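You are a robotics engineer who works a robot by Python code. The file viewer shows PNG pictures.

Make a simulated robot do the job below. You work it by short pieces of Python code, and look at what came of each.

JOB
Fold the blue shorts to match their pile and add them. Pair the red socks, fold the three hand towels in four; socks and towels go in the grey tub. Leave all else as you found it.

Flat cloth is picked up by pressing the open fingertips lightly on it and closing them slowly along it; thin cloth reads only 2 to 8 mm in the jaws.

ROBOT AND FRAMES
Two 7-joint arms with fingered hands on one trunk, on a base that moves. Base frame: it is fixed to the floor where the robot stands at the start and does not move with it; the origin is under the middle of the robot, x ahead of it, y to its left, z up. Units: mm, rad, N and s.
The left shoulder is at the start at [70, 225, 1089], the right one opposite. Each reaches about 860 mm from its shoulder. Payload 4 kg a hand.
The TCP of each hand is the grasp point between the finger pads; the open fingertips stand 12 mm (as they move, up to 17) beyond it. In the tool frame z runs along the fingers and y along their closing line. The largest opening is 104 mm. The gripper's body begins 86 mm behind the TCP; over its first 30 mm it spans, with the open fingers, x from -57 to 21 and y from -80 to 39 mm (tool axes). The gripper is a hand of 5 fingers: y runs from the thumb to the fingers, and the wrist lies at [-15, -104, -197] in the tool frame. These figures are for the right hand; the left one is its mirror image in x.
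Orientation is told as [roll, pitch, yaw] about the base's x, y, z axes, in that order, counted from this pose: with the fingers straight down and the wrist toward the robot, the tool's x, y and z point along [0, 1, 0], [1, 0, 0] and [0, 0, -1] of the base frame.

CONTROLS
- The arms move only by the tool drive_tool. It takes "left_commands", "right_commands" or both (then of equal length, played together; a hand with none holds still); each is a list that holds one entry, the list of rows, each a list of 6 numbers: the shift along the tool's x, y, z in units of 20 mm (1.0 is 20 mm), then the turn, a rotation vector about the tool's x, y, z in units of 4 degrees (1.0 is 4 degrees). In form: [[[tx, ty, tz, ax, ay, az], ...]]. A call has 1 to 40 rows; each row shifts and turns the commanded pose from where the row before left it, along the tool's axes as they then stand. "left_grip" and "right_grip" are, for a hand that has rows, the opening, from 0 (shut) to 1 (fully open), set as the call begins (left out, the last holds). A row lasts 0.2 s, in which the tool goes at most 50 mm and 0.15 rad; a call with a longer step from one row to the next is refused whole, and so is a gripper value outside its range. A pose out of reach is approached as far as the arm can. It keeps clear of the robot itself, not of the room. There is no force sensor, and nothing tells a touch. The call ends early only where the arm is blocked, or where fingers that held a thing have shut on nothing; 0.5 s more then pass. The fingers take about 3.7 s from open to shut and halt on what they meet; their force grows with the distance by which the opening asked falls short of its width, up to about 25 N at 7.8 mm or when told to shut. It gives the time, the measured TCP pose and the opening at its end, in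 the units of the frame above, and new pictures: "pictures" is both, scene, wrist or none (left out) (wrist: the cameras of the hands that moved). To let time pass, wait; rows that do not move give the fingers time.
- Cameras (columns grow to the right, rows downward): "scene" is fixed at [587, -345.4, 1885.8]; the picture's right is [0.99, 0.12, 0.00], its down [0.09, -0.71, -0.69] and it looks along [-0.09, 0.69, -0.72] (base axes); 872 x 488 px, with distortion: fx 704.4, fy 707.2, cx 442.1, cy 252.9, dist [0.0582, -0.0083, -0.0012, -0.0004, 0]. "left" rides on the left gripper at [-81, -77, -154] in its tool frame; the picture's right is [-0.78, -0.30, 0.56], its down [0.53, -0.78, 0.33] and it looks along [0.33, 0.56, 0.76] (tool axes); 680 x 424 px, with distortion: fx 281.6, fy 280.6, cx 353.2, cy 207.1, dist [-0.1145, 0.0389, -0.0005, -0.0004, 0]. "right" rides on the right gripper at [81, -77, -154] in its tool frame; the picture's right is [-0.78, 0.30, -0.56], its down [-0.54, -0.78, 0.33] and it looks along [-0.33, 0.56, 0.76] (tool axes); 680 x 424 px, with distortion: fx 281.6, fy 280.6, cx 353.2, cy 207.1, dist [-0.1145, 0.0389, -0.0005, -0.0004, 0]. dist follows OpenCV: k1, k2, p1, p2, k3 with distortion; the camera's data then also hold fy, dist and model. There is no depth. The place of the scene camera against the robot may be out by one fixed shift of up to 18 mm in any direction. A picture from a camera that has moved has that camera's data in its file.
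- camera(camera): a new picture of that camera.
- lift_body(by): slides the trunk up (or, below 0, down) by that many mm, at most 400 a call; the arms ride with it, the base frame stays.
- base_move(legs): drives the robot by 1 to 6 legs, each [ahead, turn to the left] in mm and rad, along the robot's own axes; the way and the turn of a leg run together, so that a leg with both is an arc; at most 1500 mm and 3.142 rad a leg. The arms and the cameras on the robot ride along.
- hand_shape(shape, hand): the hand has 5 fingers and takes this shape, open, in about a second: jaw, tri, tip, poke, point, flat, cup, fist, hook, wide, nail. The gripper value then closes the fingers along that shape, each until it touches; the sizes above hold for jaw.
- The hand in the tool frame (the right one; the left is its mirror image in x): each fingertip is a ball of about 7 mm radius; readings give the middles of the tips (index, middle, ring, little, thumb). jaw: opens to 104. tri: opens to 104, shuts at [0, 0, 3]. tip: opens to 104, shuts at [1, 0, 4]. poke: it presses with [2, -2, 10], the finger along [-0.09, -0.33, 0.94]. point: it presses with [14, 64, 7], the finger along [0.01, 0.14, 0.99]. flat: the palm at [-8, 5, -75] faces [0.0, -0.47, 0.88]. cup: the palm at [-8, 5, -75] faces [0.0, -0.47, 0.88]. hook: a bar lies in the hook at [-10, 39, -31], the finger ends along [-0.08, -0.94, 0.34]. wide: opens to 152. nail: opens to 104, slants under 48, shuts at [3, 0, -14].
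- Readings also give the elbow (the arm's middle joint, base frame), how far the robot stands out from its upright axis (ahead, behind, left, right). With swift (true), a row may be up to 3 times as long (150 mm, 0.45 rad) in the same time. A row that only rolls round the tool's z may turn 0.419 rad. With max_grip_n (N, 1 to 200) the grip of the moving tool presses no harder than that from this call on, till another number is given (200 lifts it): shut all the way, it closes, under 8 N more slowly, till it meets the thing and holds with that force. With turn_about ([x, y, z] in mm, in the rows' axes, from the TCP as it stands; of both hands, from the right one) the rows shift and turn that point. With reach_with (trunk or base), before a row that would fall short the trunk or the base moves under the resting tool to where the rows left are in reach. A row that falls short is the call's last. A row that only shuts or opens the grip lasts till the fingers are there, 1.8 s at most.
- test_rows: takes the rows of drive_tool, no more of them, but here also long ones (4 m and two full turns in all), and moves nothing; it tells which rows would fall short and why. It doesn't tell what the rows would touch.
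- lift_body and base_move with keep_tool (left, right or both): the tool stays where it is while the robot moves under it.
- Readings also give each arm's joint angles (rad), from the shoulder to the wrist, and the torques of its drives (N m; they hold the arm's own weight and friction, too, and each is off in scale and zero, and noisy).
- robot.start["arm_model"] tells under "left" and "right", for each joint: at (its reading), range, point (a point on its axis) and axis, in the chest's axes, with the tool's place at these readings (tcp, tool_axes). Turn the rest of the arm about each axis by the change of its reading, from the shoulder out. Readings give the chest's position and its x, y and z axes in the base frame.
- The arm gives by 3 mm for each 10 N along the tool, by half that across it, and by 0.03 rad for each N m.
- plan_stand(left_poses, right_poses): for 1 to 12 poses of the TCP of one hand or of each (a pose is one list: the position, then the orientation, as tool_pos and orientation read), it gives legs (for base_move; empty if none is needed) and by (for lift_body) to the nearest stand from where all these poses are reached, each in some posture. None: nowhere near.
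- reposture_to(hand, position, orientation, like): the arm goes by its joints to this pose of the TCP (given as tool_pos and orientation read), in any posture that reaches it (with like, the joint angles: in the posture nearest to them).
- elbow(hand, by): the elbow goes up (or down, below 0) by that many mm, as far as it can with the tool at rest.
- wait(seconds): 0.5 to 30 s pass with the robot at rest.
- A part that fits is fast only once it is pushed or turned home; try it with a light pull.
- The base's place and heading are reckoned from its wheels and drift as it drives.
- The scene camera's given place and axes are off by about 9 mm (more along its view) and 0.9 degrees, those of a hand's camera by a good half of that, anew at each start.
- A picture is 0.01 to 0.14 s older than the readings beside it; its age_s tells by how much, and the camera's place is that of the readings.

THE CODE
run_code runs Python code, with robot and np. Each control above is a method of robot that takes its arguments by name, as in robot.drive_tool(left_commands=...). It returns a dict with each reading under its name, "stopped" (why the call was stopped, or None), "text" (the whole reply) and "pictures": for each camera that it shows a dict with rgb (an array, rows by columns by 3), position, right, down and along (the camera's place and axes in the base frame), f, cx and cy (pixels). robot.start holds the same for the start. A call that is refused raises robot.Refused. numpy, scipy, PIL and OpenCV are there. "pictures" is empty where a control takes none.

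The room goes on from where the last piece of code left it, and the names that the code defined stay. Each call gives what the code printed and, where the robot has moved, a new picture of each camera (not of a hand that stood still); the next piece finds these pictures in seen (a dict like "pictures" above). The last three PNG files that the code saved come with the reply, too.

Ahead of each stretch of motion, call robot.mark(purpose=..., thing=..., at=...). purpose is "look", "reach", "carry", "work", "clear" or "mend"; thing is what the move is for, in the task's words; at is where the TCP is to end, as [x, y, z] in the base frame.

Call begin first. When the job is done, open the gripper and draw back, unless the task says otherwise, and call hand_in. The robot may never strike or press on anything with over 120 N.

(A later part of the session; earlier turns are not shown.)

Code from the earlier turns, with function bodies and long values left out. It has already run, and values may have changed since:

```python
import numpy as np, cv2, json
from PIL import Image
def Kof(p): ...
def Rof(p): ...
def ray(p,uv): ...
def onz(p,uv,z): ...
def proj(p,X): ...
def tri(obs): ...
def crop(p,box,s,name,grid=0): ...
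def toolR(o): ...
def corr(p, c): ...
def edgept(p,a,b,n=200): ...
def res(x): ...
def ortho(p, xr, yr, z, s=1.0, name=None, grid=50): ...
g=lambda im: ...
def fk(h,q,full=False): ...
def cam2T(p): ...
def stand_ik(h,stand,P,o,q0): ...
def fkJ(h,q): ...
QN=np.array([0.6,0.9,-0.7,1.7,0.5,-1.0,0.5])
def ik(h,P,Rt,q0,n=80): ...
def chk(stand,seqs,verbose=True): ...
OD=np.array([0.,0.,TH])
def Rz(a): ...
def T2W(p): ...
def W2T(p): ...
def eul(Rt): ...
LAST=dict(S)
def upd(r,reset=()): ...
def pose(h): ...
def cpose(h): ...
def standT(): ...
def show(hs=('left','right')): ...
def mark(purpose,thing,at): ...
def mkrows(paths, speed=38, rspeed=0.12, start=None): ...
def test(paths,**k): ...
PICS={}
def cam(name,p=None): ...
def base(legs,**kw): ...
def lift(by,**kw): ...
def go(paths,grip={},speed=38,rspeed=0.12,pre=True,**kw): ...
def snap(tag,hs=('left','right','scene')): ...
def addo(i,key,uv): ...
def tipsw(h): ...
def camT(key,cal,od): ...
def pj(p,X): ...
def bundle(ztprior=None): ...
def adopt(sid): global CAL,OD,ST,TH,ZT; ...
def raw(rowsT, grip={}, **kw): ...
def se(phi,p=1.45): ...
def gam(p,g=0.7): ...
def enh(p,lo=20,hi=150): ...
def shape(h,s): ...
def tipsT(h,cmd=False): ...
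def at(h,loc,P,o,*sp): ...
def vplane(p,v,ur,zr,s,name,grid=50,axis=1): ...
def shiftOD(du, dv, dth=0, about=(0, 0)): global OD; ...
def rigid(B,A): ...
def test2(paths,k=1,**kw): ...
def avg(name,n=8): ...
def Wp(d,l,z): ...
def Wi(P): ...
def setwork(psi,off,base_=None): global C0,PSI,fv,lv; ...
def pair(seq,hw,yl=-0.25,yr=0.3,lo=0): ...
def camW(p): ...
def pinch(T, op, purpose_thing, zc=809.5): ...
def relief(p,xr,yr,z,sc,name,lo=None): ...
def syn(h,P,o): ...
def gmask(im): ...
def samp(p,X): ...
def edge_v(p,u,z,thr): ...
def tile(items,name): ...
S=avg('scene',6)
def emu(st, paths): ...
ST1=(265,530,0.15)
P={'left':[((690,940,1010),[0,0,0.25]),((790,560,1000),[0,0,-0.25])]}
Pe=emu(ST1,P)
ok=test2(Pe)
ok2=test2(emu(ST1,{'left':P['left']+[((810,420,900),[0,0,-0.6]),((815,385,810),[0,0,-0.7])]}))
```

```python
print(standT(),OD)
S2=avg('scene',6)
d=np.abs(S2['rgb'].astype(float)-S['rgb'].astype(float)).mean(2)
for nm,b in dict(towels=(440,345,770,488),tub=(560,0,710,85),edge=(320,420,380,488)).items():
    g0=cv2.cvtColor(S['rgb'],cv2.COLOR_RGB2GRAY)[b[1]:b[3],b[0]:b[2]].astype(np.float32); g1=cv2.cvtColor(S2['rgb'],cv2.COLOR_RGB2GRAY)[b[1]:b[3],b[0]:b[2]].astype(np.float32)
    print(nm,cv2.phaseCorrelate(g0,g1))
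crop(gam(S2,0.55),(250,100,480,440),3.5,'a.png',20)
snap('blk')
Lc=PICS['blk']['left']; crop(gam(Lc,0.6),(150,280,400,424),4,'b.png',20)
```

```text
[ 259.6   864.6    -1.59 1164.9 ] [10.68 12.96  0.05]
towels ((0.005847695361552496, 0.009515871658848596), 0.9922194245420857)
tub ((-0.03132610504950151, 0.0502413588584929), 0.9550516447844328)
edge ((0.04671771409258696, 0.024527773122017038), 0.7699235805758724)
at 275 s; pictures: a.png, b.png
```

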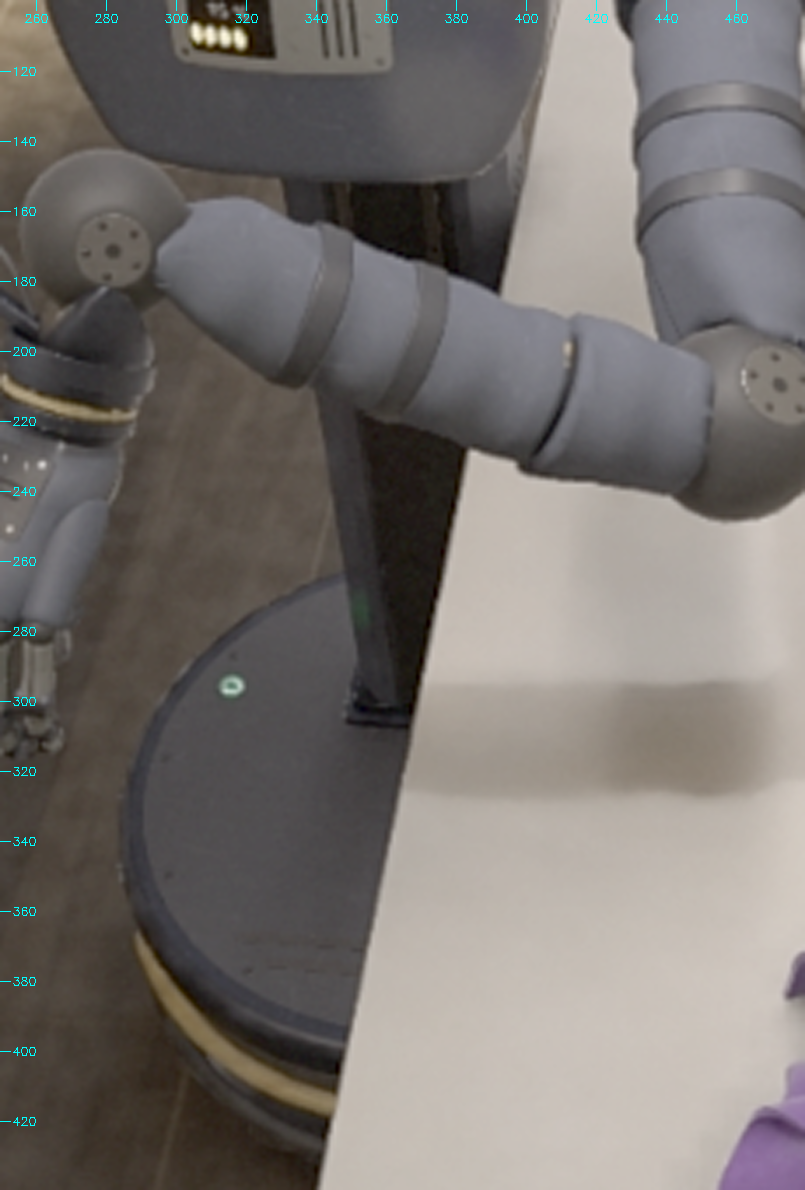

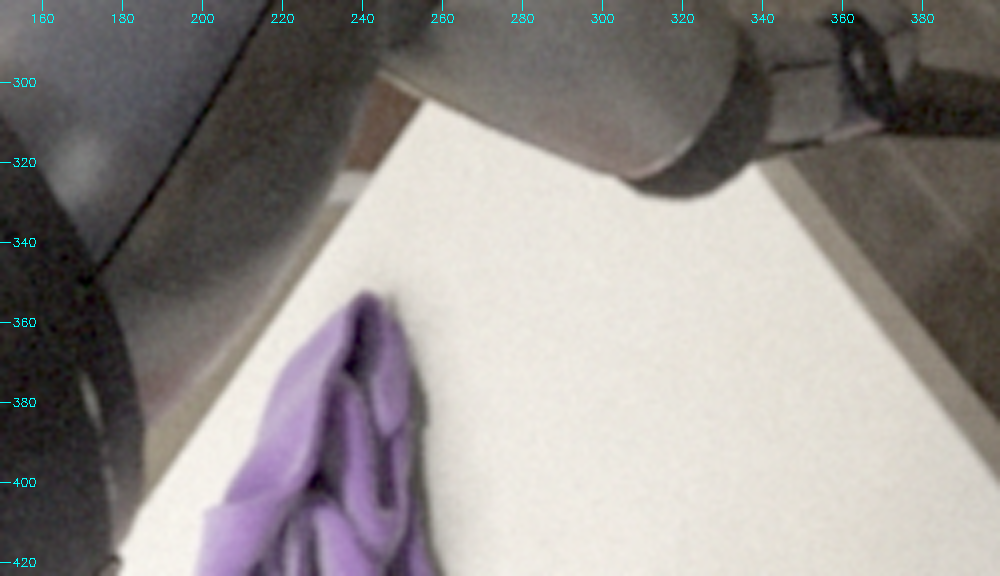

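```python
def simlegs(s,legs):
    u,v,h=s[:3]; out=[]; worst=-1e9
    for a,t in legs:
        for k in range(50):
            u+=a/50*np.cos(h+t/100); v+=a/50*np.sin(h+t/100); h+=t/50
            worst=max(worst,max(u+x*np.cos(h)-y*np.sin(h) for x in(-195,-65) for y in(-72,72)))
        out.append((round(u),round(v),round(h,2),round(worst))); worst=-1e9
    return np.array([u,v,h]),out
from scipy.optimize import fsolve
s=standT()
def mk(x): return [[-140,0.7],[0,x[0]],[x[1],0],[70,ST1[2]-s[2]-0.7-x[0]]]
x=fsolve(lambda x:simlegs(s,mk(x))[0][:2]-ST1[:2],[-0.65,400]); legs=mk(x); print(legs,simlegs(s,legs)[1])
mark('mend','yellow hand towel',(790,560,1000))
base(legs[:2]); print(standT())
s=standT()
def mk(x): return [[x[0],0],[x[1],ST1[2]-s[2]]]
x=fsolve(lambda x:simlegs(s,mk(x))[0][:2]-ST1[:2],[400,70]); legs=mk(x); print(legs,simlegs(s,legs)[1])
assert 0<=x[1]<160
mark('reach','yellow hand towel',(790,560,1000))
base(legs); show()
```

```text
[[-140, 0.7], [0, np.float64(-0.6720036980547038)], [np.float64(424.3306528944595), 0], [70, np.float64(1.7144286195219296)]] [(215, 994, np.float64(-0.89), 333), (215, 994, np.float64(-1.56), 287), (218, 570, np.float64(-1.56), 290), (265, 530, np.float64(0.15), 287)]
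[ 214.66  995.68   -1.55 1164.9 ]
[[np.float64(432.4086175352995), 0], [np.float64(58.75159968987965), np.float64(1.696424921467226)]] [(225, 563, np.float64(-1.55), 296), (265, 530, np.float64(0.15), 293)]
left at [787.9 517.3 999.4] [-0.    0.   -0.31] cmd [787.9 517.3 999.4] open 34.7 q [ 1.18  0.2  -1.03  1.81  0.72 -1.68  0.86] elbow [ 610.  826. 1051.]
right at [708.3 256.9 958.8] [-0.   -0.    0.39] cmd [708.3 256.9 958.8] open 36.1 q [ 1.56  1.56 -1.59  2.35  1.2  -0.99  0.6 ] elbow [ 406.  -24. 1164.]
stand [ 261.71  521.02    0.09 1164.9 ] t 285.6 stopped None
at 286 s; pictures: scene, right, left
```

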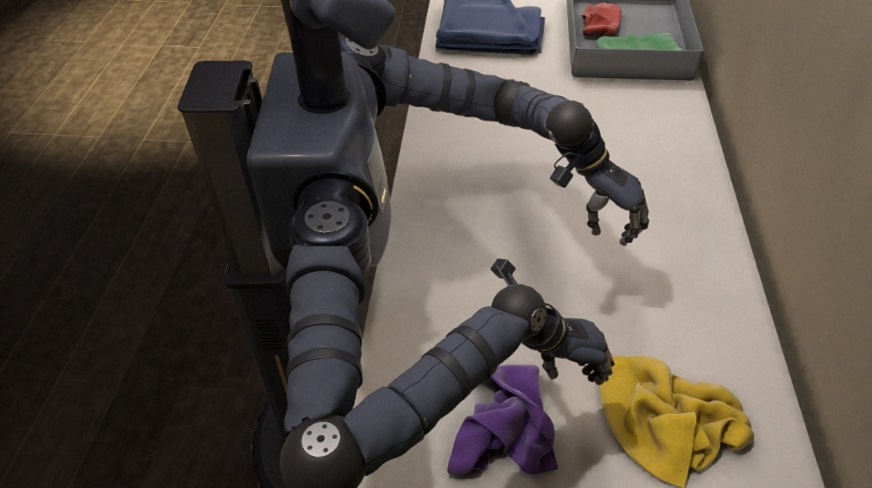

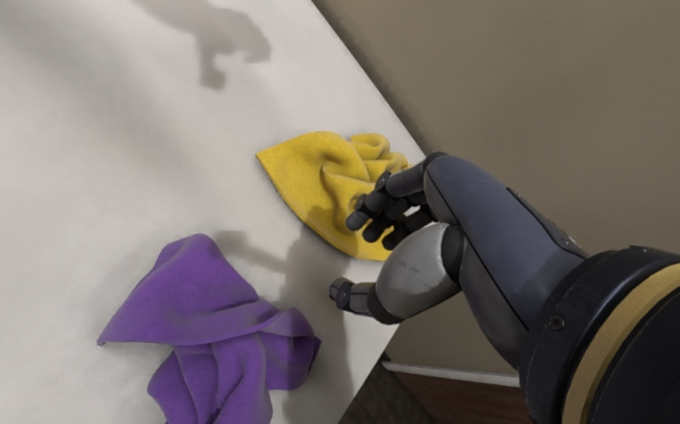

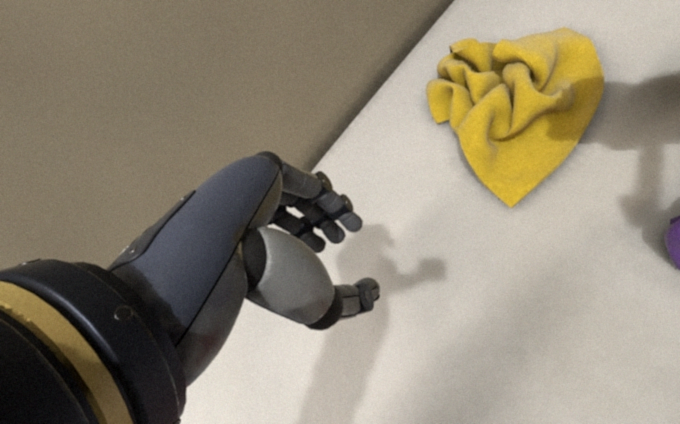

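```python
L=avg('left',8); Rr=avg('right',8); S3=avg('scene',4); PICS['y0']={'left':L,'right':Rr,'scene':S3}
tile([(L,(420,10,620,220),4),(Rr,(240,120,420,280),4)],'a.png')
oL=ortho(L,(760,1060),(120,440),802,2.2,'t1.png',20); oR=ortho(Rr,(760,1060),(120,440),802,2.2,'t2.png',20); oS=ortho(S,(760,1060),(120,440),802,2.2,'t3.png',20)
Image.fromarray(np.hstack([np.array(Image.open(f't{i}.png')) for i in (1,2,3)])).save('b.png')
crop(gam(Rr,0.8),(80,220,340,424),5,'c.png',20)
```

```text
at 286 s; pictures: t2.png, t3.png, c.png
```

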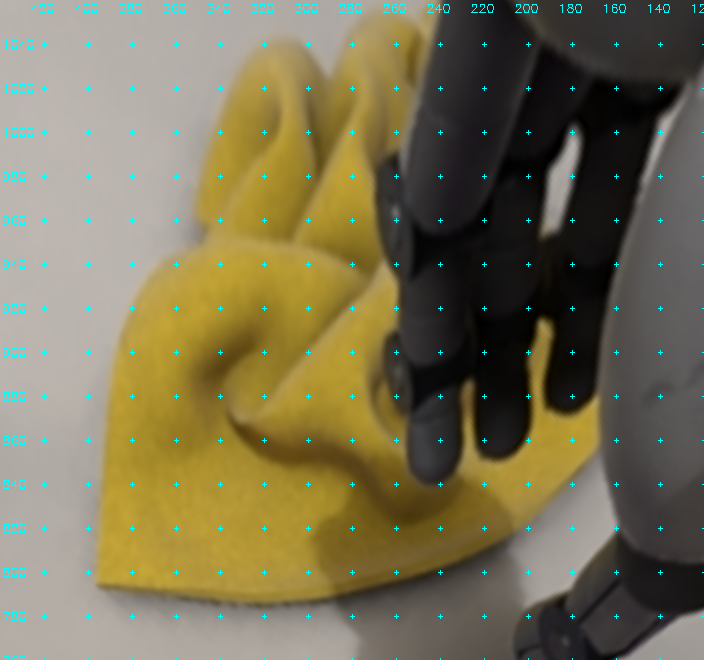

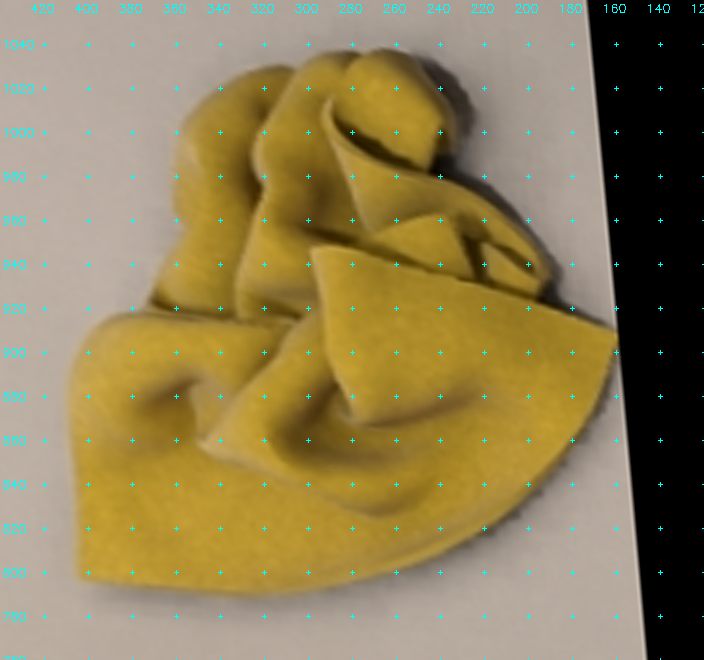

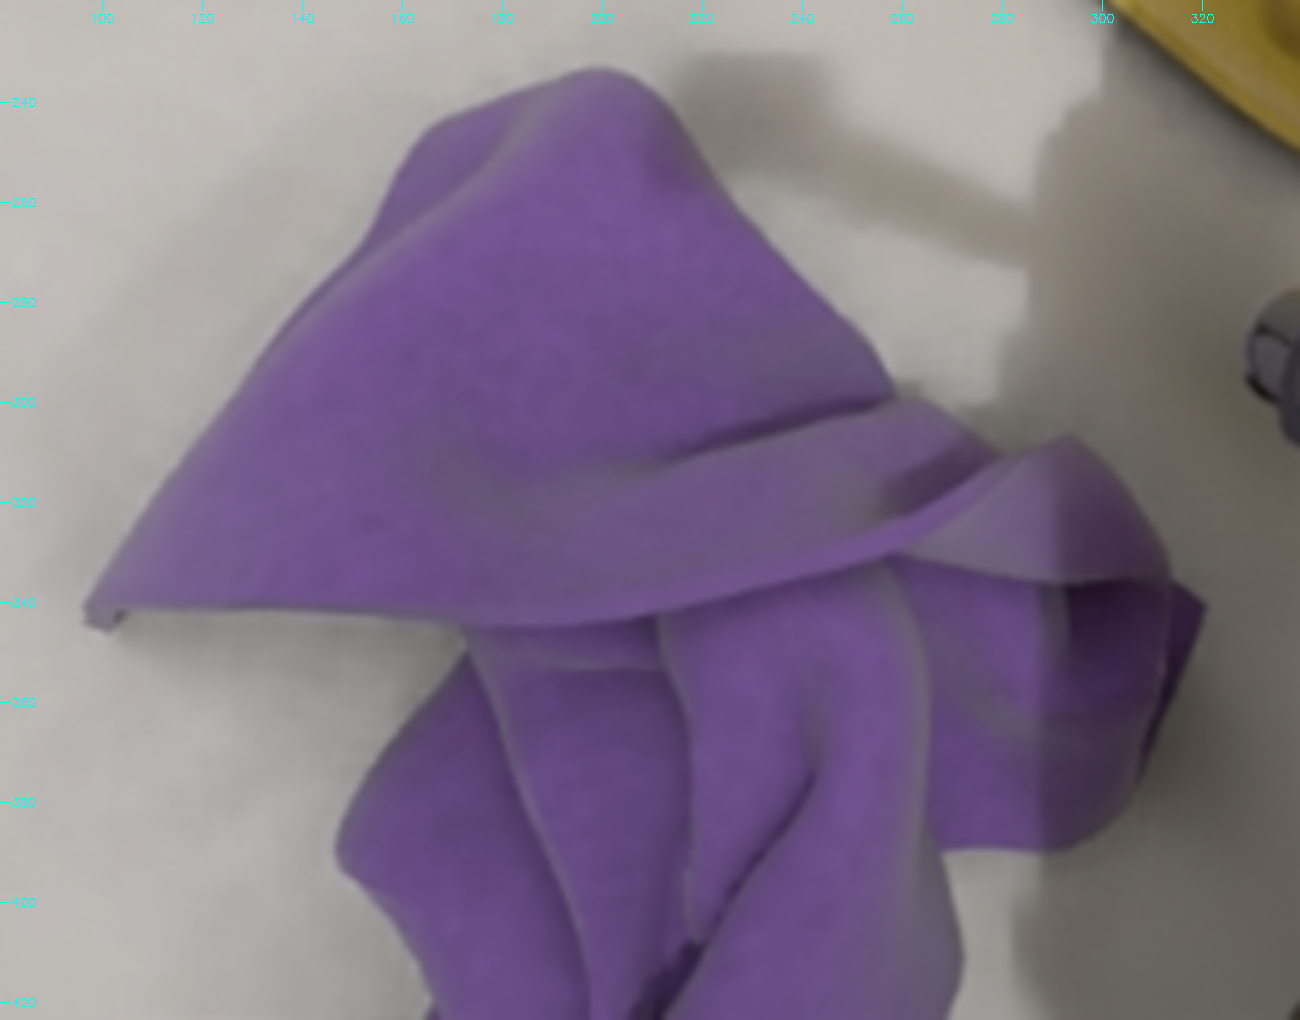

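View /tmp/a.png

```text
The path /tmp/a.png does not exist. Please provide a valid path.
```

```python
import os; print(os.getcwd())
tile([(L,(420,10,620,220),4),(Rr,(240,120,420,280),4)],'a.png')
ortho(L,(760,1060),(120,440),802,2.2,'b.png',20);
```

```text
/workdir/runs/start0
at 286 s; pictures: a.png, b.png
```

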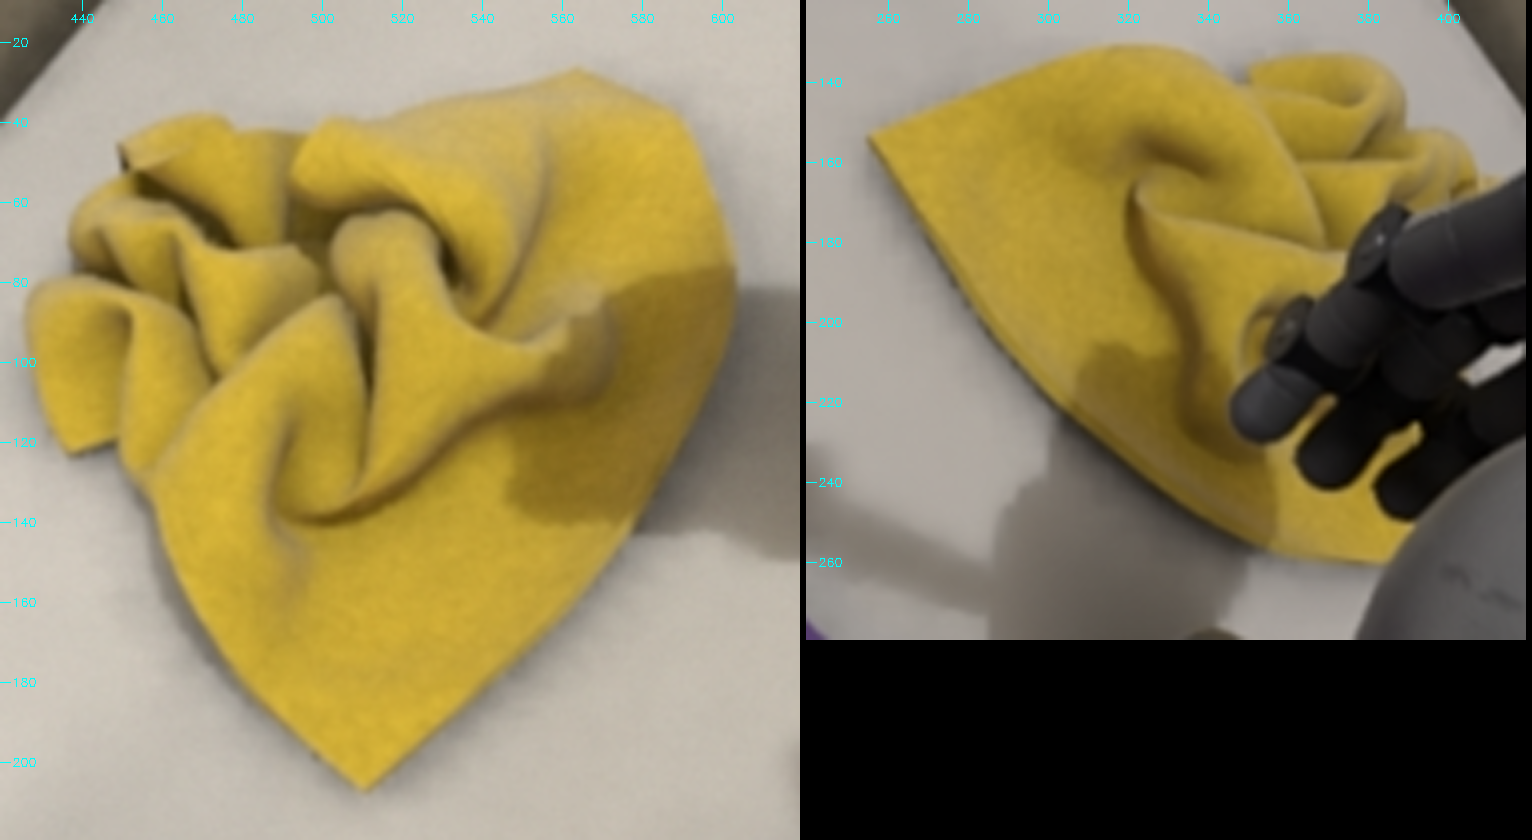

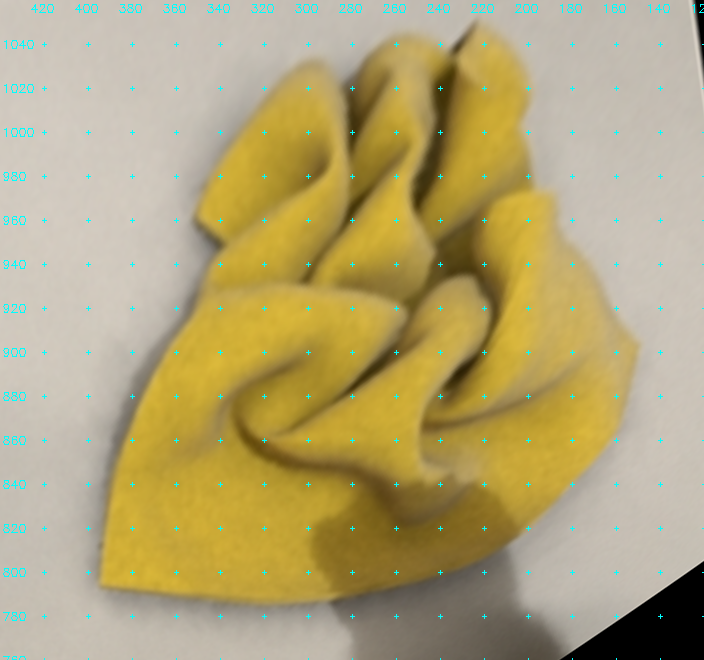

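```python
print('Y1 hands',tri([(L,(510.2,207)),(Rr,(254.6,153))]),'scene',onz(S,(600,354.6),802))
print('Y2 left',onz(L,(563.5,26.3),802),'scene',onz(S,(684,487.3),802))
print('P1 right',onz(Rr,(101,345),801),'P2 right',onz(Rr,(320.5,340.5),802),'scene',onz(S,(557,468),802))
shiftOD(-4,-8.5)
L=cam('left',robot.camera(camera='left')['pictures']['left']); Rr=avg('right',8); PICS['y0']['right']=Rr; PICS['y0']['left']=L
Y1,_=tri([(L,(510.2,207)),(Rr,(254.6,153)),(S,(600,354.6))]); Y2,e=tri([(L,(563.5,26.3)),(S,(684,487.3))]); print(Y1,_,Y2,e, standT())
def dv(a): return np.array([np.cos(a),np.sin(a),0])
gL=Y1+22*dv(-0.78); gR=Y2+23*dv(2.02); print(gL,gR)
for yr in (1.9,1.75,1.6):
    P={'left':[((gL[0]-5,gL[1]+25,900),[0,0,-0.62]),((*gL[:2],850),[0,0,-0.72]),((*gL[:2],809),[0,0,-0.72])],
       'right':[((gR[0]-30,gR[1]-5,930),[0,0,yr-0.3]),((*gR[:2],850),[0,0,yr]),((*gR[:2],809),[0,0,yr])]}
    test2(P)
```

```text
Y1 hands (array([792.8 , 395.83, 805.64]), [0.7584632282123022, 0.7584632282126281]) scene [795.89 405.46 802.  ]
Y2 left [904.03 149.32 802.  ] scene [909.38 159.71 802.  ]
P1 right [563.02 315.5  801.  ] P2 right [706.01 169.02 802.  ] scene [710.41 174.87 802.  ]
[796.42 404.09 805.04] [1.2104307944286168, 0.7140519851553808, 1.2447182147732105] [908.2  158.8  803.21] [0.801636583175059, 0.8016365831754431] [ 265.71  529.52    0.09 1164.9 ]
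[812.06 388.62 805.04] [898.22 179.51 803.21]
15 rows: right hand would fall short: row 14, 15 (row 14: joint 4 at its end (1 is at the shoulder); short by 13.0 mm and 0.017 rad; the last pose is in reach with the trunk moved by -50.0 mm; with reach_with the robot looks for a place from which the rows are in reach)
14 rows: every row is in reach
12 rows: every row is in reach
at 286 s; pictures: scene
```

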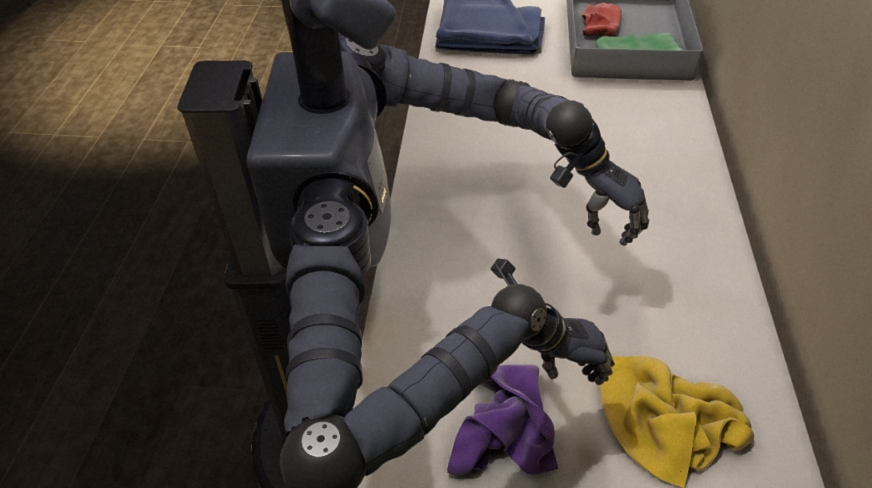

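```python
gL=np.array([813.,387.5]); gR=np.array([895.,185.]); oL=[0,0,-0.72]; oR=[0,0,1.72]
mark('reach','yellow hand towel',(*gR,810))
go({'left':[((gL[0]-5,gL[1]+25,900),[0,0,-0.62]),((*gL,852),oL,25)],
    'right':[((gR[0]-30,gR[1]-5,930),[0,0,1.45]),((*gR,852),oR,25)]},grip={'left':34,'right':31})
show()
L=avg('left',5); Rr=avg('right',5); PICS['y1']={'left':L,'right':Rr}
def drawtips(p,h,z,box,sc):
    q=dict(p); im=cv2.resize(np.ascontiguousarray(p['rgb'][box[1]:box[3],box[0]:box[2]]),None,fx=sc,fy=sc,interpolation=cv2.INTER_CUBIC)
    P,o=pose(h); Rm=toolR(o)
    for t in np.array(LAST[h+'_fingertips'])[[0,1,2,4]]:
        X=P+Rm@t; X[2]=z; uv=(pj(p,X)-box[:2]+.5)*sc; cv2.circle(im,tuple(int(a) for a in uv),5,(255,0,0),2)
    return im
Image.fromarray(np.hstack([drawtips(L,'left',804,(280,130,500,350),3.5),drawtips(Rr,'right',804,(200,130,420,350),3.5)])).save('a.png')
```

```text
left at [812.7 386.9 851.9] [-0.   -0.   -0.72] cmd [813.  387.5 852. ] open 34.7 q [ 1.18 -0.04 -1.42  1.31  0.81 -1.06  0.58] elbow [ 619.  753. 1042.]
right at [894.7 185.9 852.1] [-0.   -0.    1.72] cmd [895. 185. 852.] open 31.3 q [ 1.36  0.74 -1.55  0.58  2.22 -1.54 -1.87] elbow [ 624.  126. 1111.]
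stand [ 265.61  529.52    0.09 1165.8 ] t 288.9 stopped None
at 289 s; pictures: scene, right, left, a.png
```

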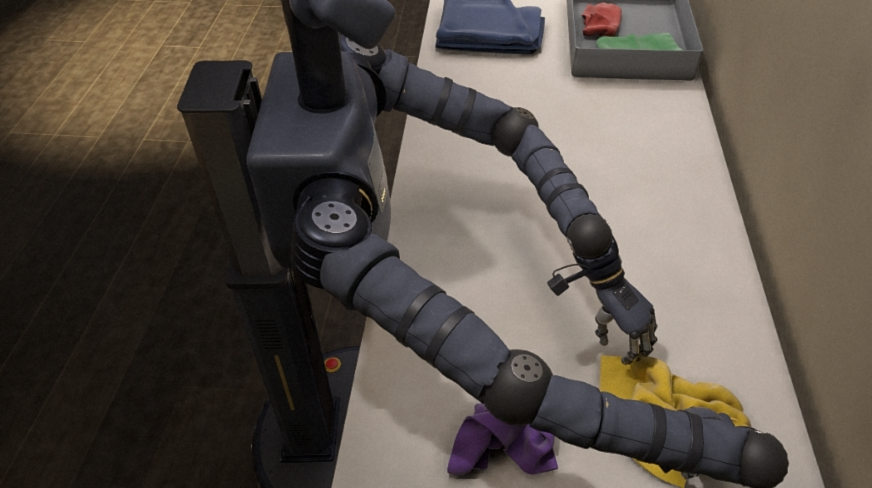

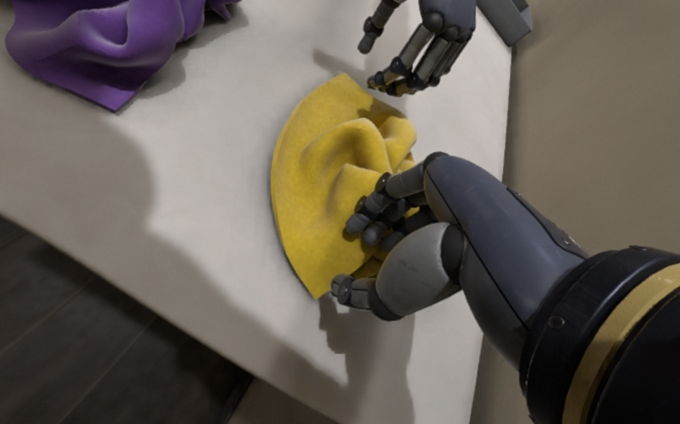

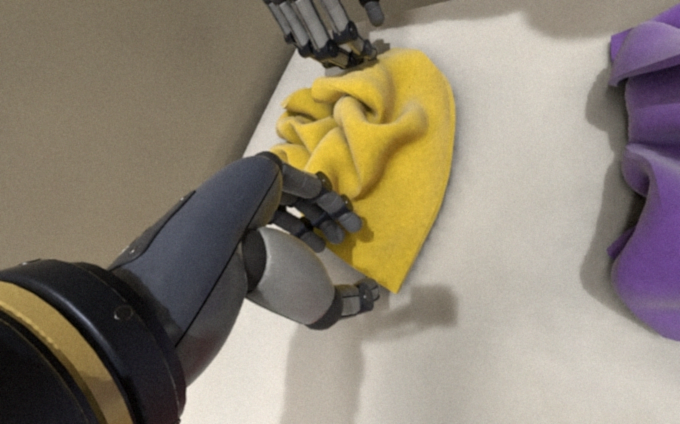

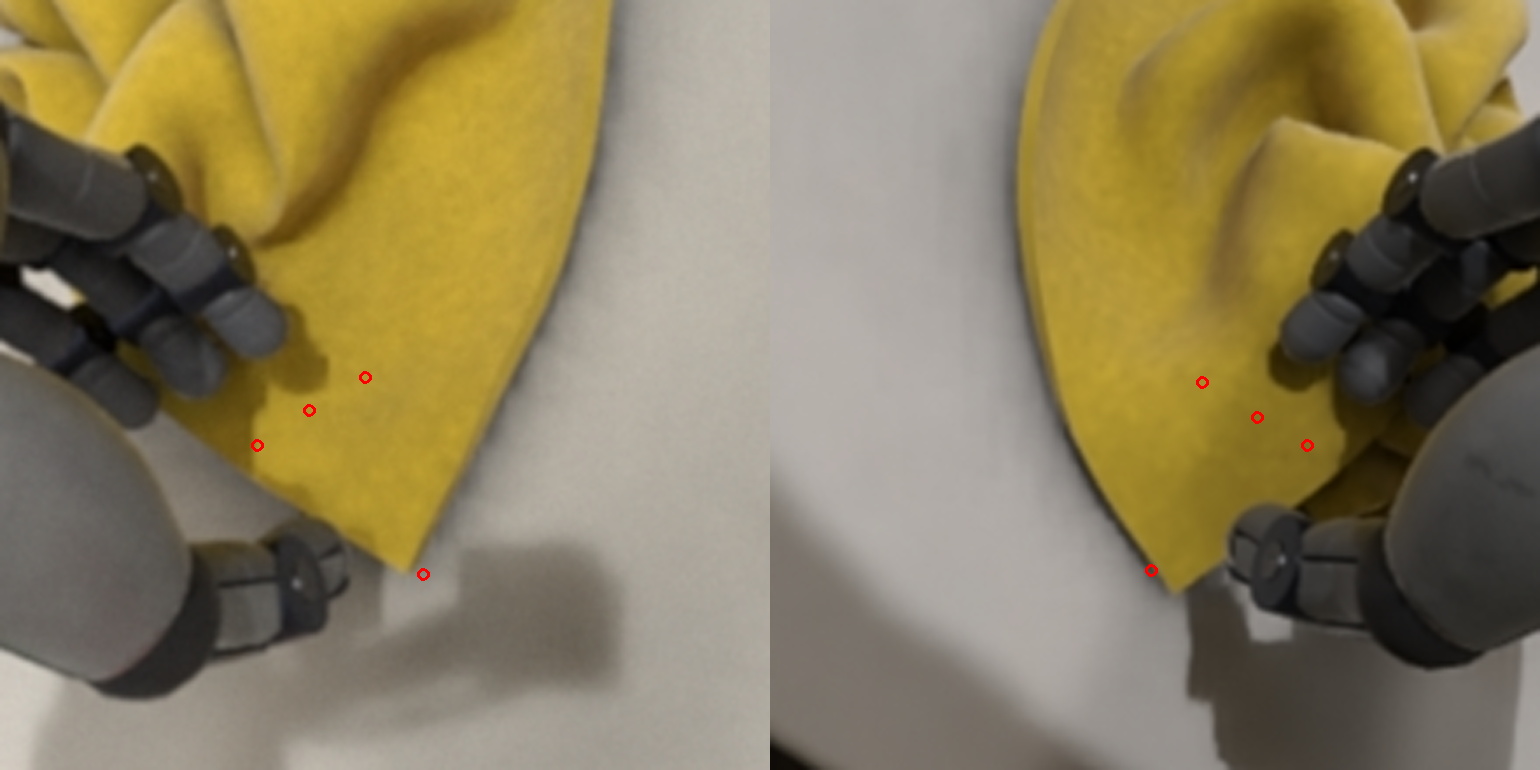

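```python
gL=np.array([817.5,384.5]); gR=np.array([896.5,187.5])
pinch({'left':(gL,oL),'right':(gR,oR)},32,'yellow hand towel')
show()
L=avg('left',3); Rr=avg('right',3)
tile([(L,(280,150,480,350),3.5),(Rr,(220,150,420,350),3.5)],'a.png')
```

```text
pressed {'left': np.float64(4.8), 'right': np.float64(10.0)}
left tips y [  1.9   4.7  -1.1   1.9 -10.8]
right tips y [-5.2 16.4  4.8  7.3  9.1]
left at [816.5 385.  814.9] [-0.   -0.01 -0.72] cmd [817.5 384.5 809.5] open 0.0 q [ 1.16 -0.06 -1.51  1.22  0.81 -0.94  0.59] elbow [ 617.  745. 1036.]
right at [896.5 190.9 817.6] [-0.01 -0.02  1.72] cmd [896.5 187.5 809.5] open 2.1 q [ 1.29  0.65 -1.52  0.41  2.23 -1.54 -1.97] elbow [ 634.  152. 1089.]
stand [ 265.61  529.52    0.09 1164.7 ] t 293.7 stopped None
at 294 s; pictures: scene, right, left, a.png
```

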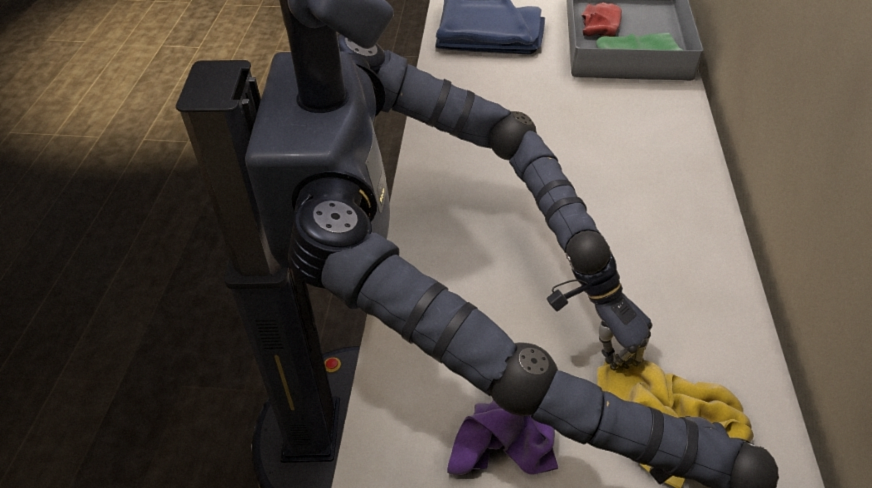

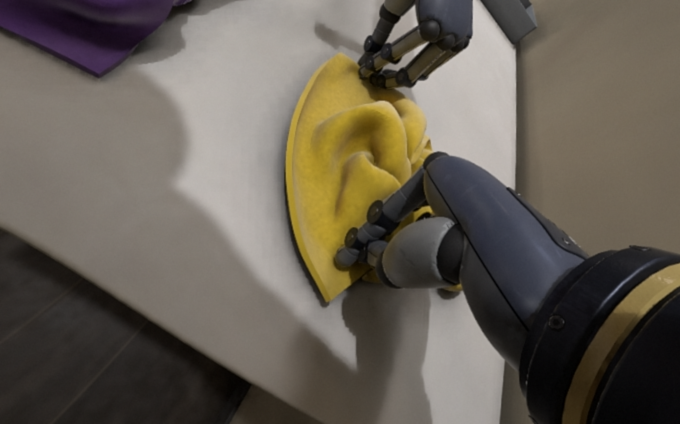

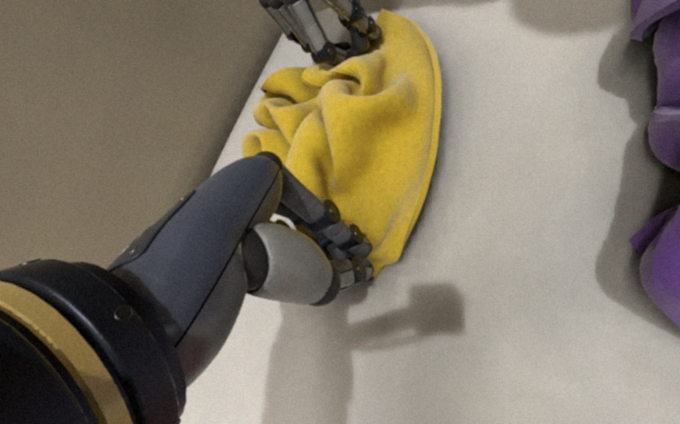

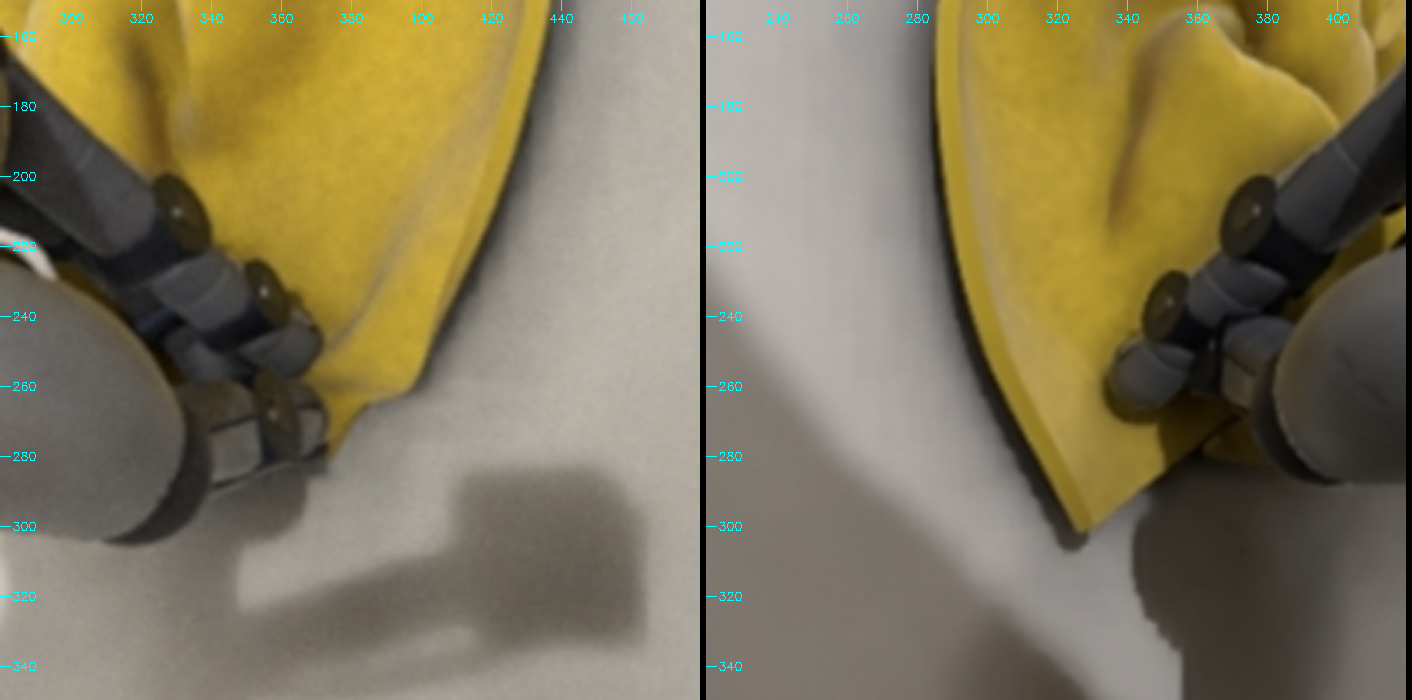

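```python
Rr=avg('right',10); L=avg('left',8); PICS['y2']={'left':L,'right':Rr}
print(tipsT('right').round(1)); print(tipsT('left').round(1)); print(LAST['right_fingertips'])
tile([(gam(Rr,0.65),(300,210,420,320),7),(gam(L,0.7),(290,0,420,90),6)],'a.png')
ortho(gam(PICS['y1']['right'],0.7),(850,980),(140,270),805,6,'b.png',10)
ortho(gam(S,0.7),(850,980),(140,270),805,6,'c.png',10);
```

```text
[[890.8 184.8 816.7]
 [905.1 208.9 817.1]
 [923.4 199.9 818. ]
 [937.4 204.4 830.3]
 [898.8 200.5 819.5]]
[[814.2 379.5 811.4]
 [826.8 389.6 810.4]
 [833.9 406.5 814.7]
 [845.7 415.6 826.4]
 [808.5 392.2 810.2]]
[[6.5, -5.2, 0.7], [-11.2, 16.4, 0.9], [-28.0, 4.8, 0.0], [-42.6, 7.3, -12.1], [-3.8, 9.1, -1.7]]
at 294 s; pictures: a.png, b.png, c.png
```

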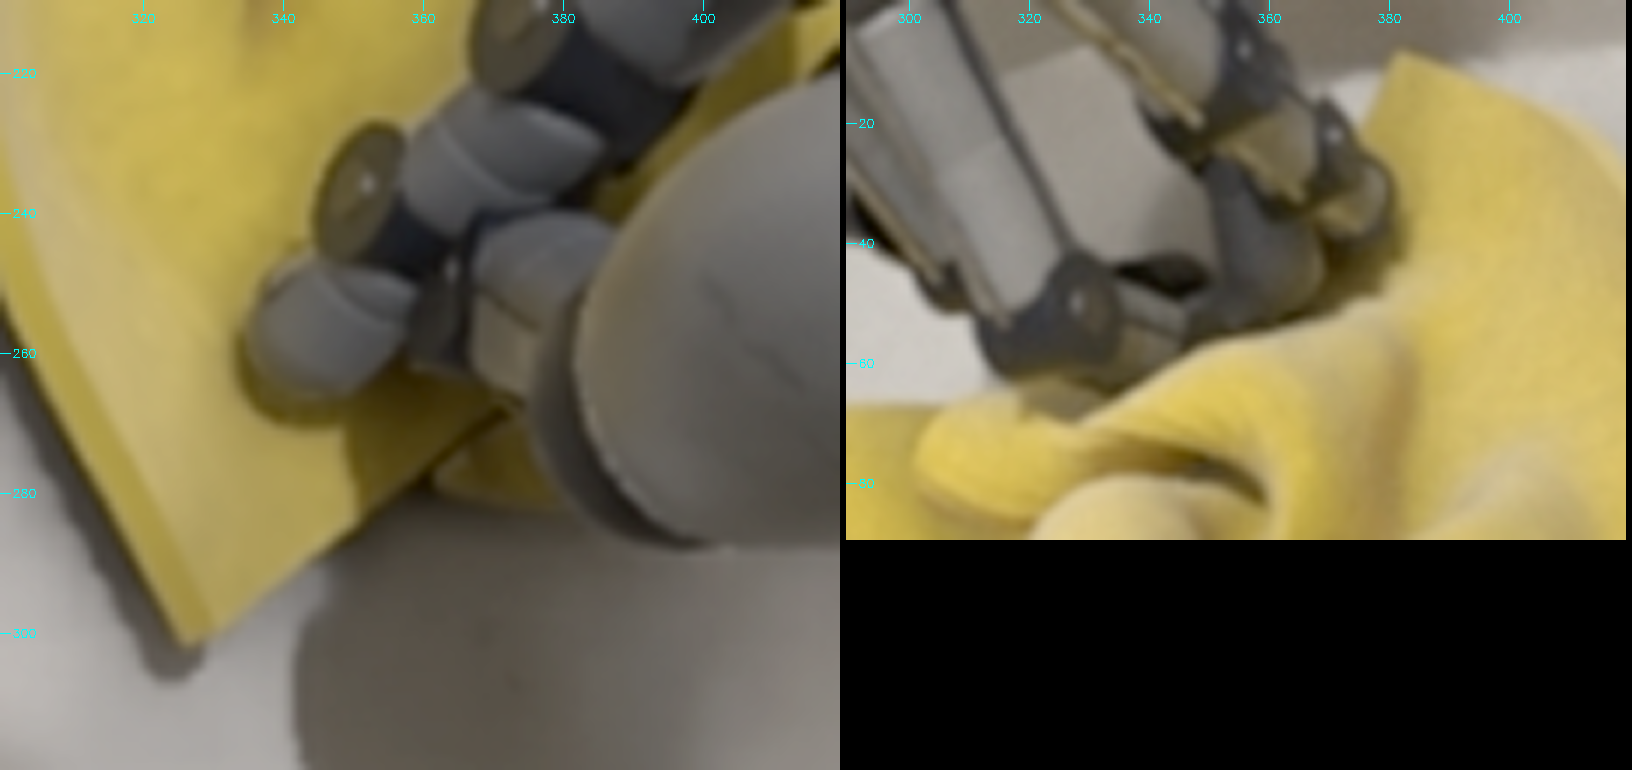

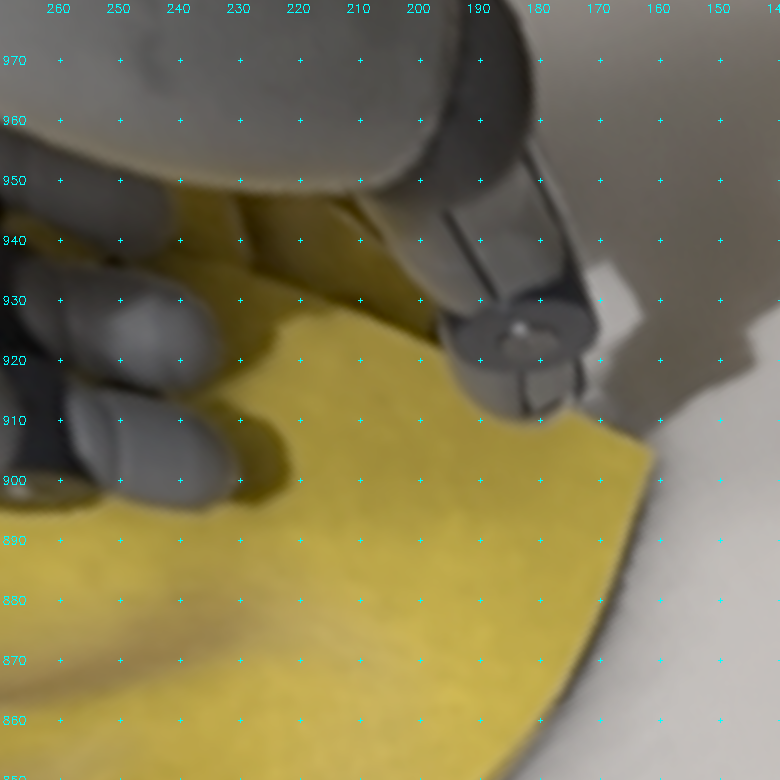

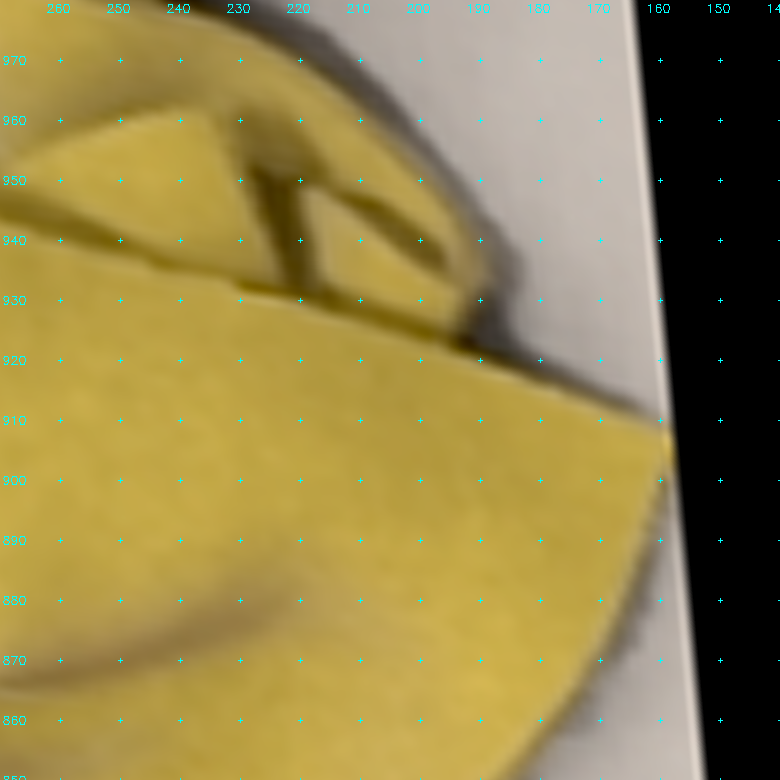

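```python
gR=np.array([892.5,183.5]); oR=[-0.16,-0.15,1.75]
P={'right':[((895,188,826),[0,0,1.72],5),((893.5,185,834),[-0.08,-0.07,1.74],5),((*gR,830),oR,4)]}
test2({'right':P['right']+[((*gR,809),oR)]})
mark('mend','yellow hand towel',(*gR,811))
go(P,grip={'right':28})
Rr=avg('right',5); print(tipsT('right').round(1),LAST['right_opening'])
Image.fromarray(drawtips(gam(Rr,0.8),'right',805,(260,180,420,340),5)).save('a.png')
print('corner',onz(Rr,(326,302),806))
```

```text
8 rows: every row is in reach
[[883.6 205.  828.8]
 [899.8 208.8 831.5]
 [914.  210.  838.1]
 [928.  212.8 852.4]
 [896.5 164.2 824.1]] 29.9
corner [902.79 157.2  806.  ]
at 296 s; pictures: scene, right, a.png
```

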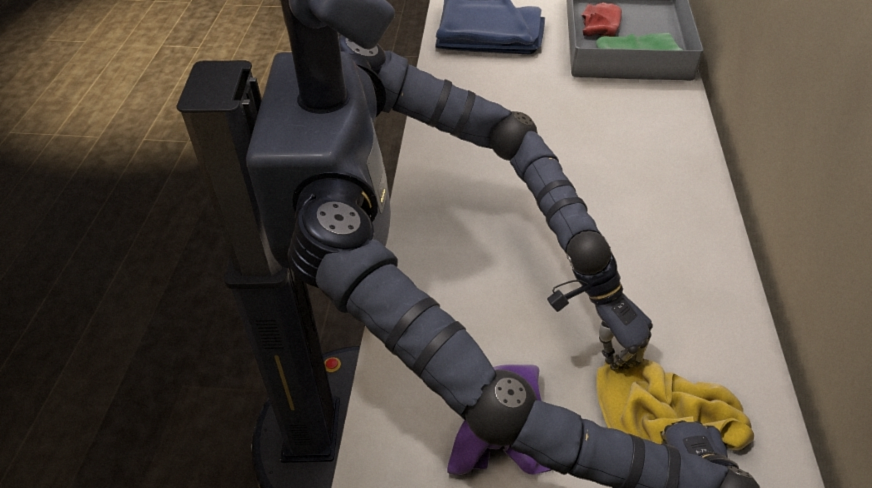

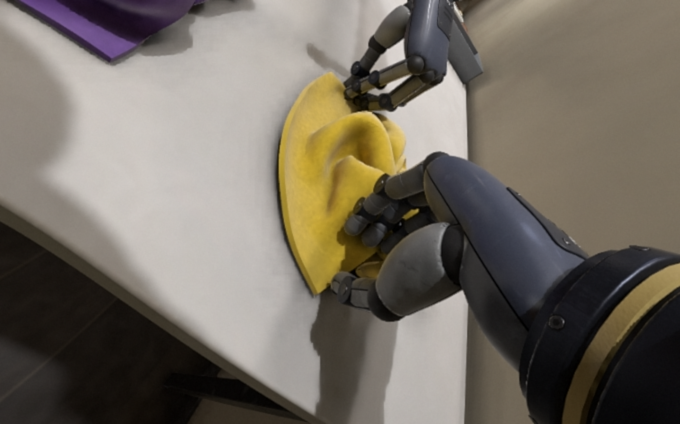

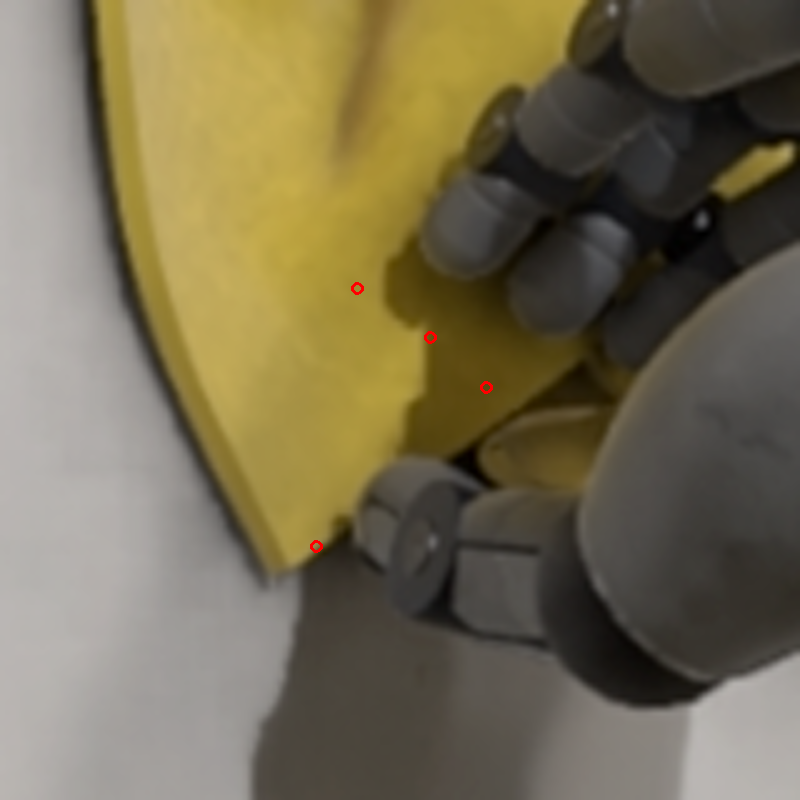

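```python
c=onz(Rr,(314.6,294.2),805); print(c)
th=c[:2]+6.5*dv(2.0)[:2]; gR=gR+th-tipsT('right')[4][:2]; print(gR)
mark('mend','yellow hand towel',(*gR,811))
go({'right':[((*gR,822),oR,6),((*gR,811),oR,6)]})
print(pose('right')[0],tipsT('right').round(1))
mark('work','yellow hand towel',(*gR,810))
raw({'right':[[0,0,-0.3]]*6},grip={'right':0})
print(pose('right')[0],tipsT('right').round(1),LAST['right_fingertips'],LAST['right_opening'])
Rr=avg('right',6); L=avg('left',4)
tile([(gam(Rr,0.65),(280,200,420,320),7),(gam(L,0.7),(290,0,420,90),5)],'a.png')
```

```text
[892.34 156.58 805.  ]
[885.63 181.77]
[885.23 181.86 815.1 ] [[876.  199.8 814.3]
 [893.4 203.1 816.9]
 [908.4 202.6 822. ]
 [921.6 204.9 836.9]
 [888.8 166.1 810.4]]
clock: 299.0
left_tool_pos: [805.3, 426.3, 815.6]
left_orientation: [-0.002, -0.007, -0.674]
left_opening: 0.0
left_shape: jaw
left_fingertips: [[-5.7, 1.9, 3.5], [10.3, 4.7, 4.5], [27.6, -1.1, 0.1], [42.2, 1.9, -11.6], [0.1, -10.8, 4.6]]
left_joint angles: [1.166, -0.065, -1.504, 1.222, 0.815, -0.949, 0.592]
left_joint torques: [13.18, -1.52, 5.56, 2.55, -0.48, 0.39, -0.03]
left_elbow: [588.0, 778.0, 1036.0]
right_tool_pos: [882.8, 230.1, 816.0]
right_orientation: [-0.162, -0.152, 1.796]
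right_opening: 0.0
right_shape: jaw
right_fingertips: [[7.3, 6.1, 4.5], [-12.2, 1.9, 5.3], [-26.9, 0.0, 1.3], [-43.2, 2.7, -12.5], [-0.1, -4.1, 4.3]]
right_joint angles: [1.19, 0.812, -1.393, 0.611, 2.313, -1.473, -2.072]
right_joint torques: [13.56, 4.09, 3.61, 1.18, 0.03, 0.21, -0.2]
right_elbow: [601.0, 139.0, 1078.0]
right joints allow a turn about the tool's z of: [1.222, -0.175]
trunk travel left (down, up): [-660.0, 280.0]
robot x, y, heading: [247.3, 545.8, 0.136]
stands out: [640.0, 270.0, 310.0, 590.0]
chest position: [244.7, 544.7, 1164.6]
chest axes: [[0.9903, 0.1387, 0.0009], [-0.1387, 0.9903, -0.0003], [-0.0009, 0.0002, 1.0]]
stopped in row 4 (right hand): the held thing left the tool; the commanded pose is now the measured one
[885.43 184.05 816.  ] [[877.8 189.7 811.4]
 [897.7 188.7 813.1]
 [911.9 188.3 819. ]
 [925.5 191.  835.5]
 [886.8 180.8 811.2]] [[7.3, 6.1, 4.5], [-12.2, 1.9, 5.3], [-26.9, 0.0, 1.3], [-43.2, 2.7, -12.5], [-0.1, -4.1, 4.3]] 0.0
at 300 s; pictures: scene, right, a.png
```

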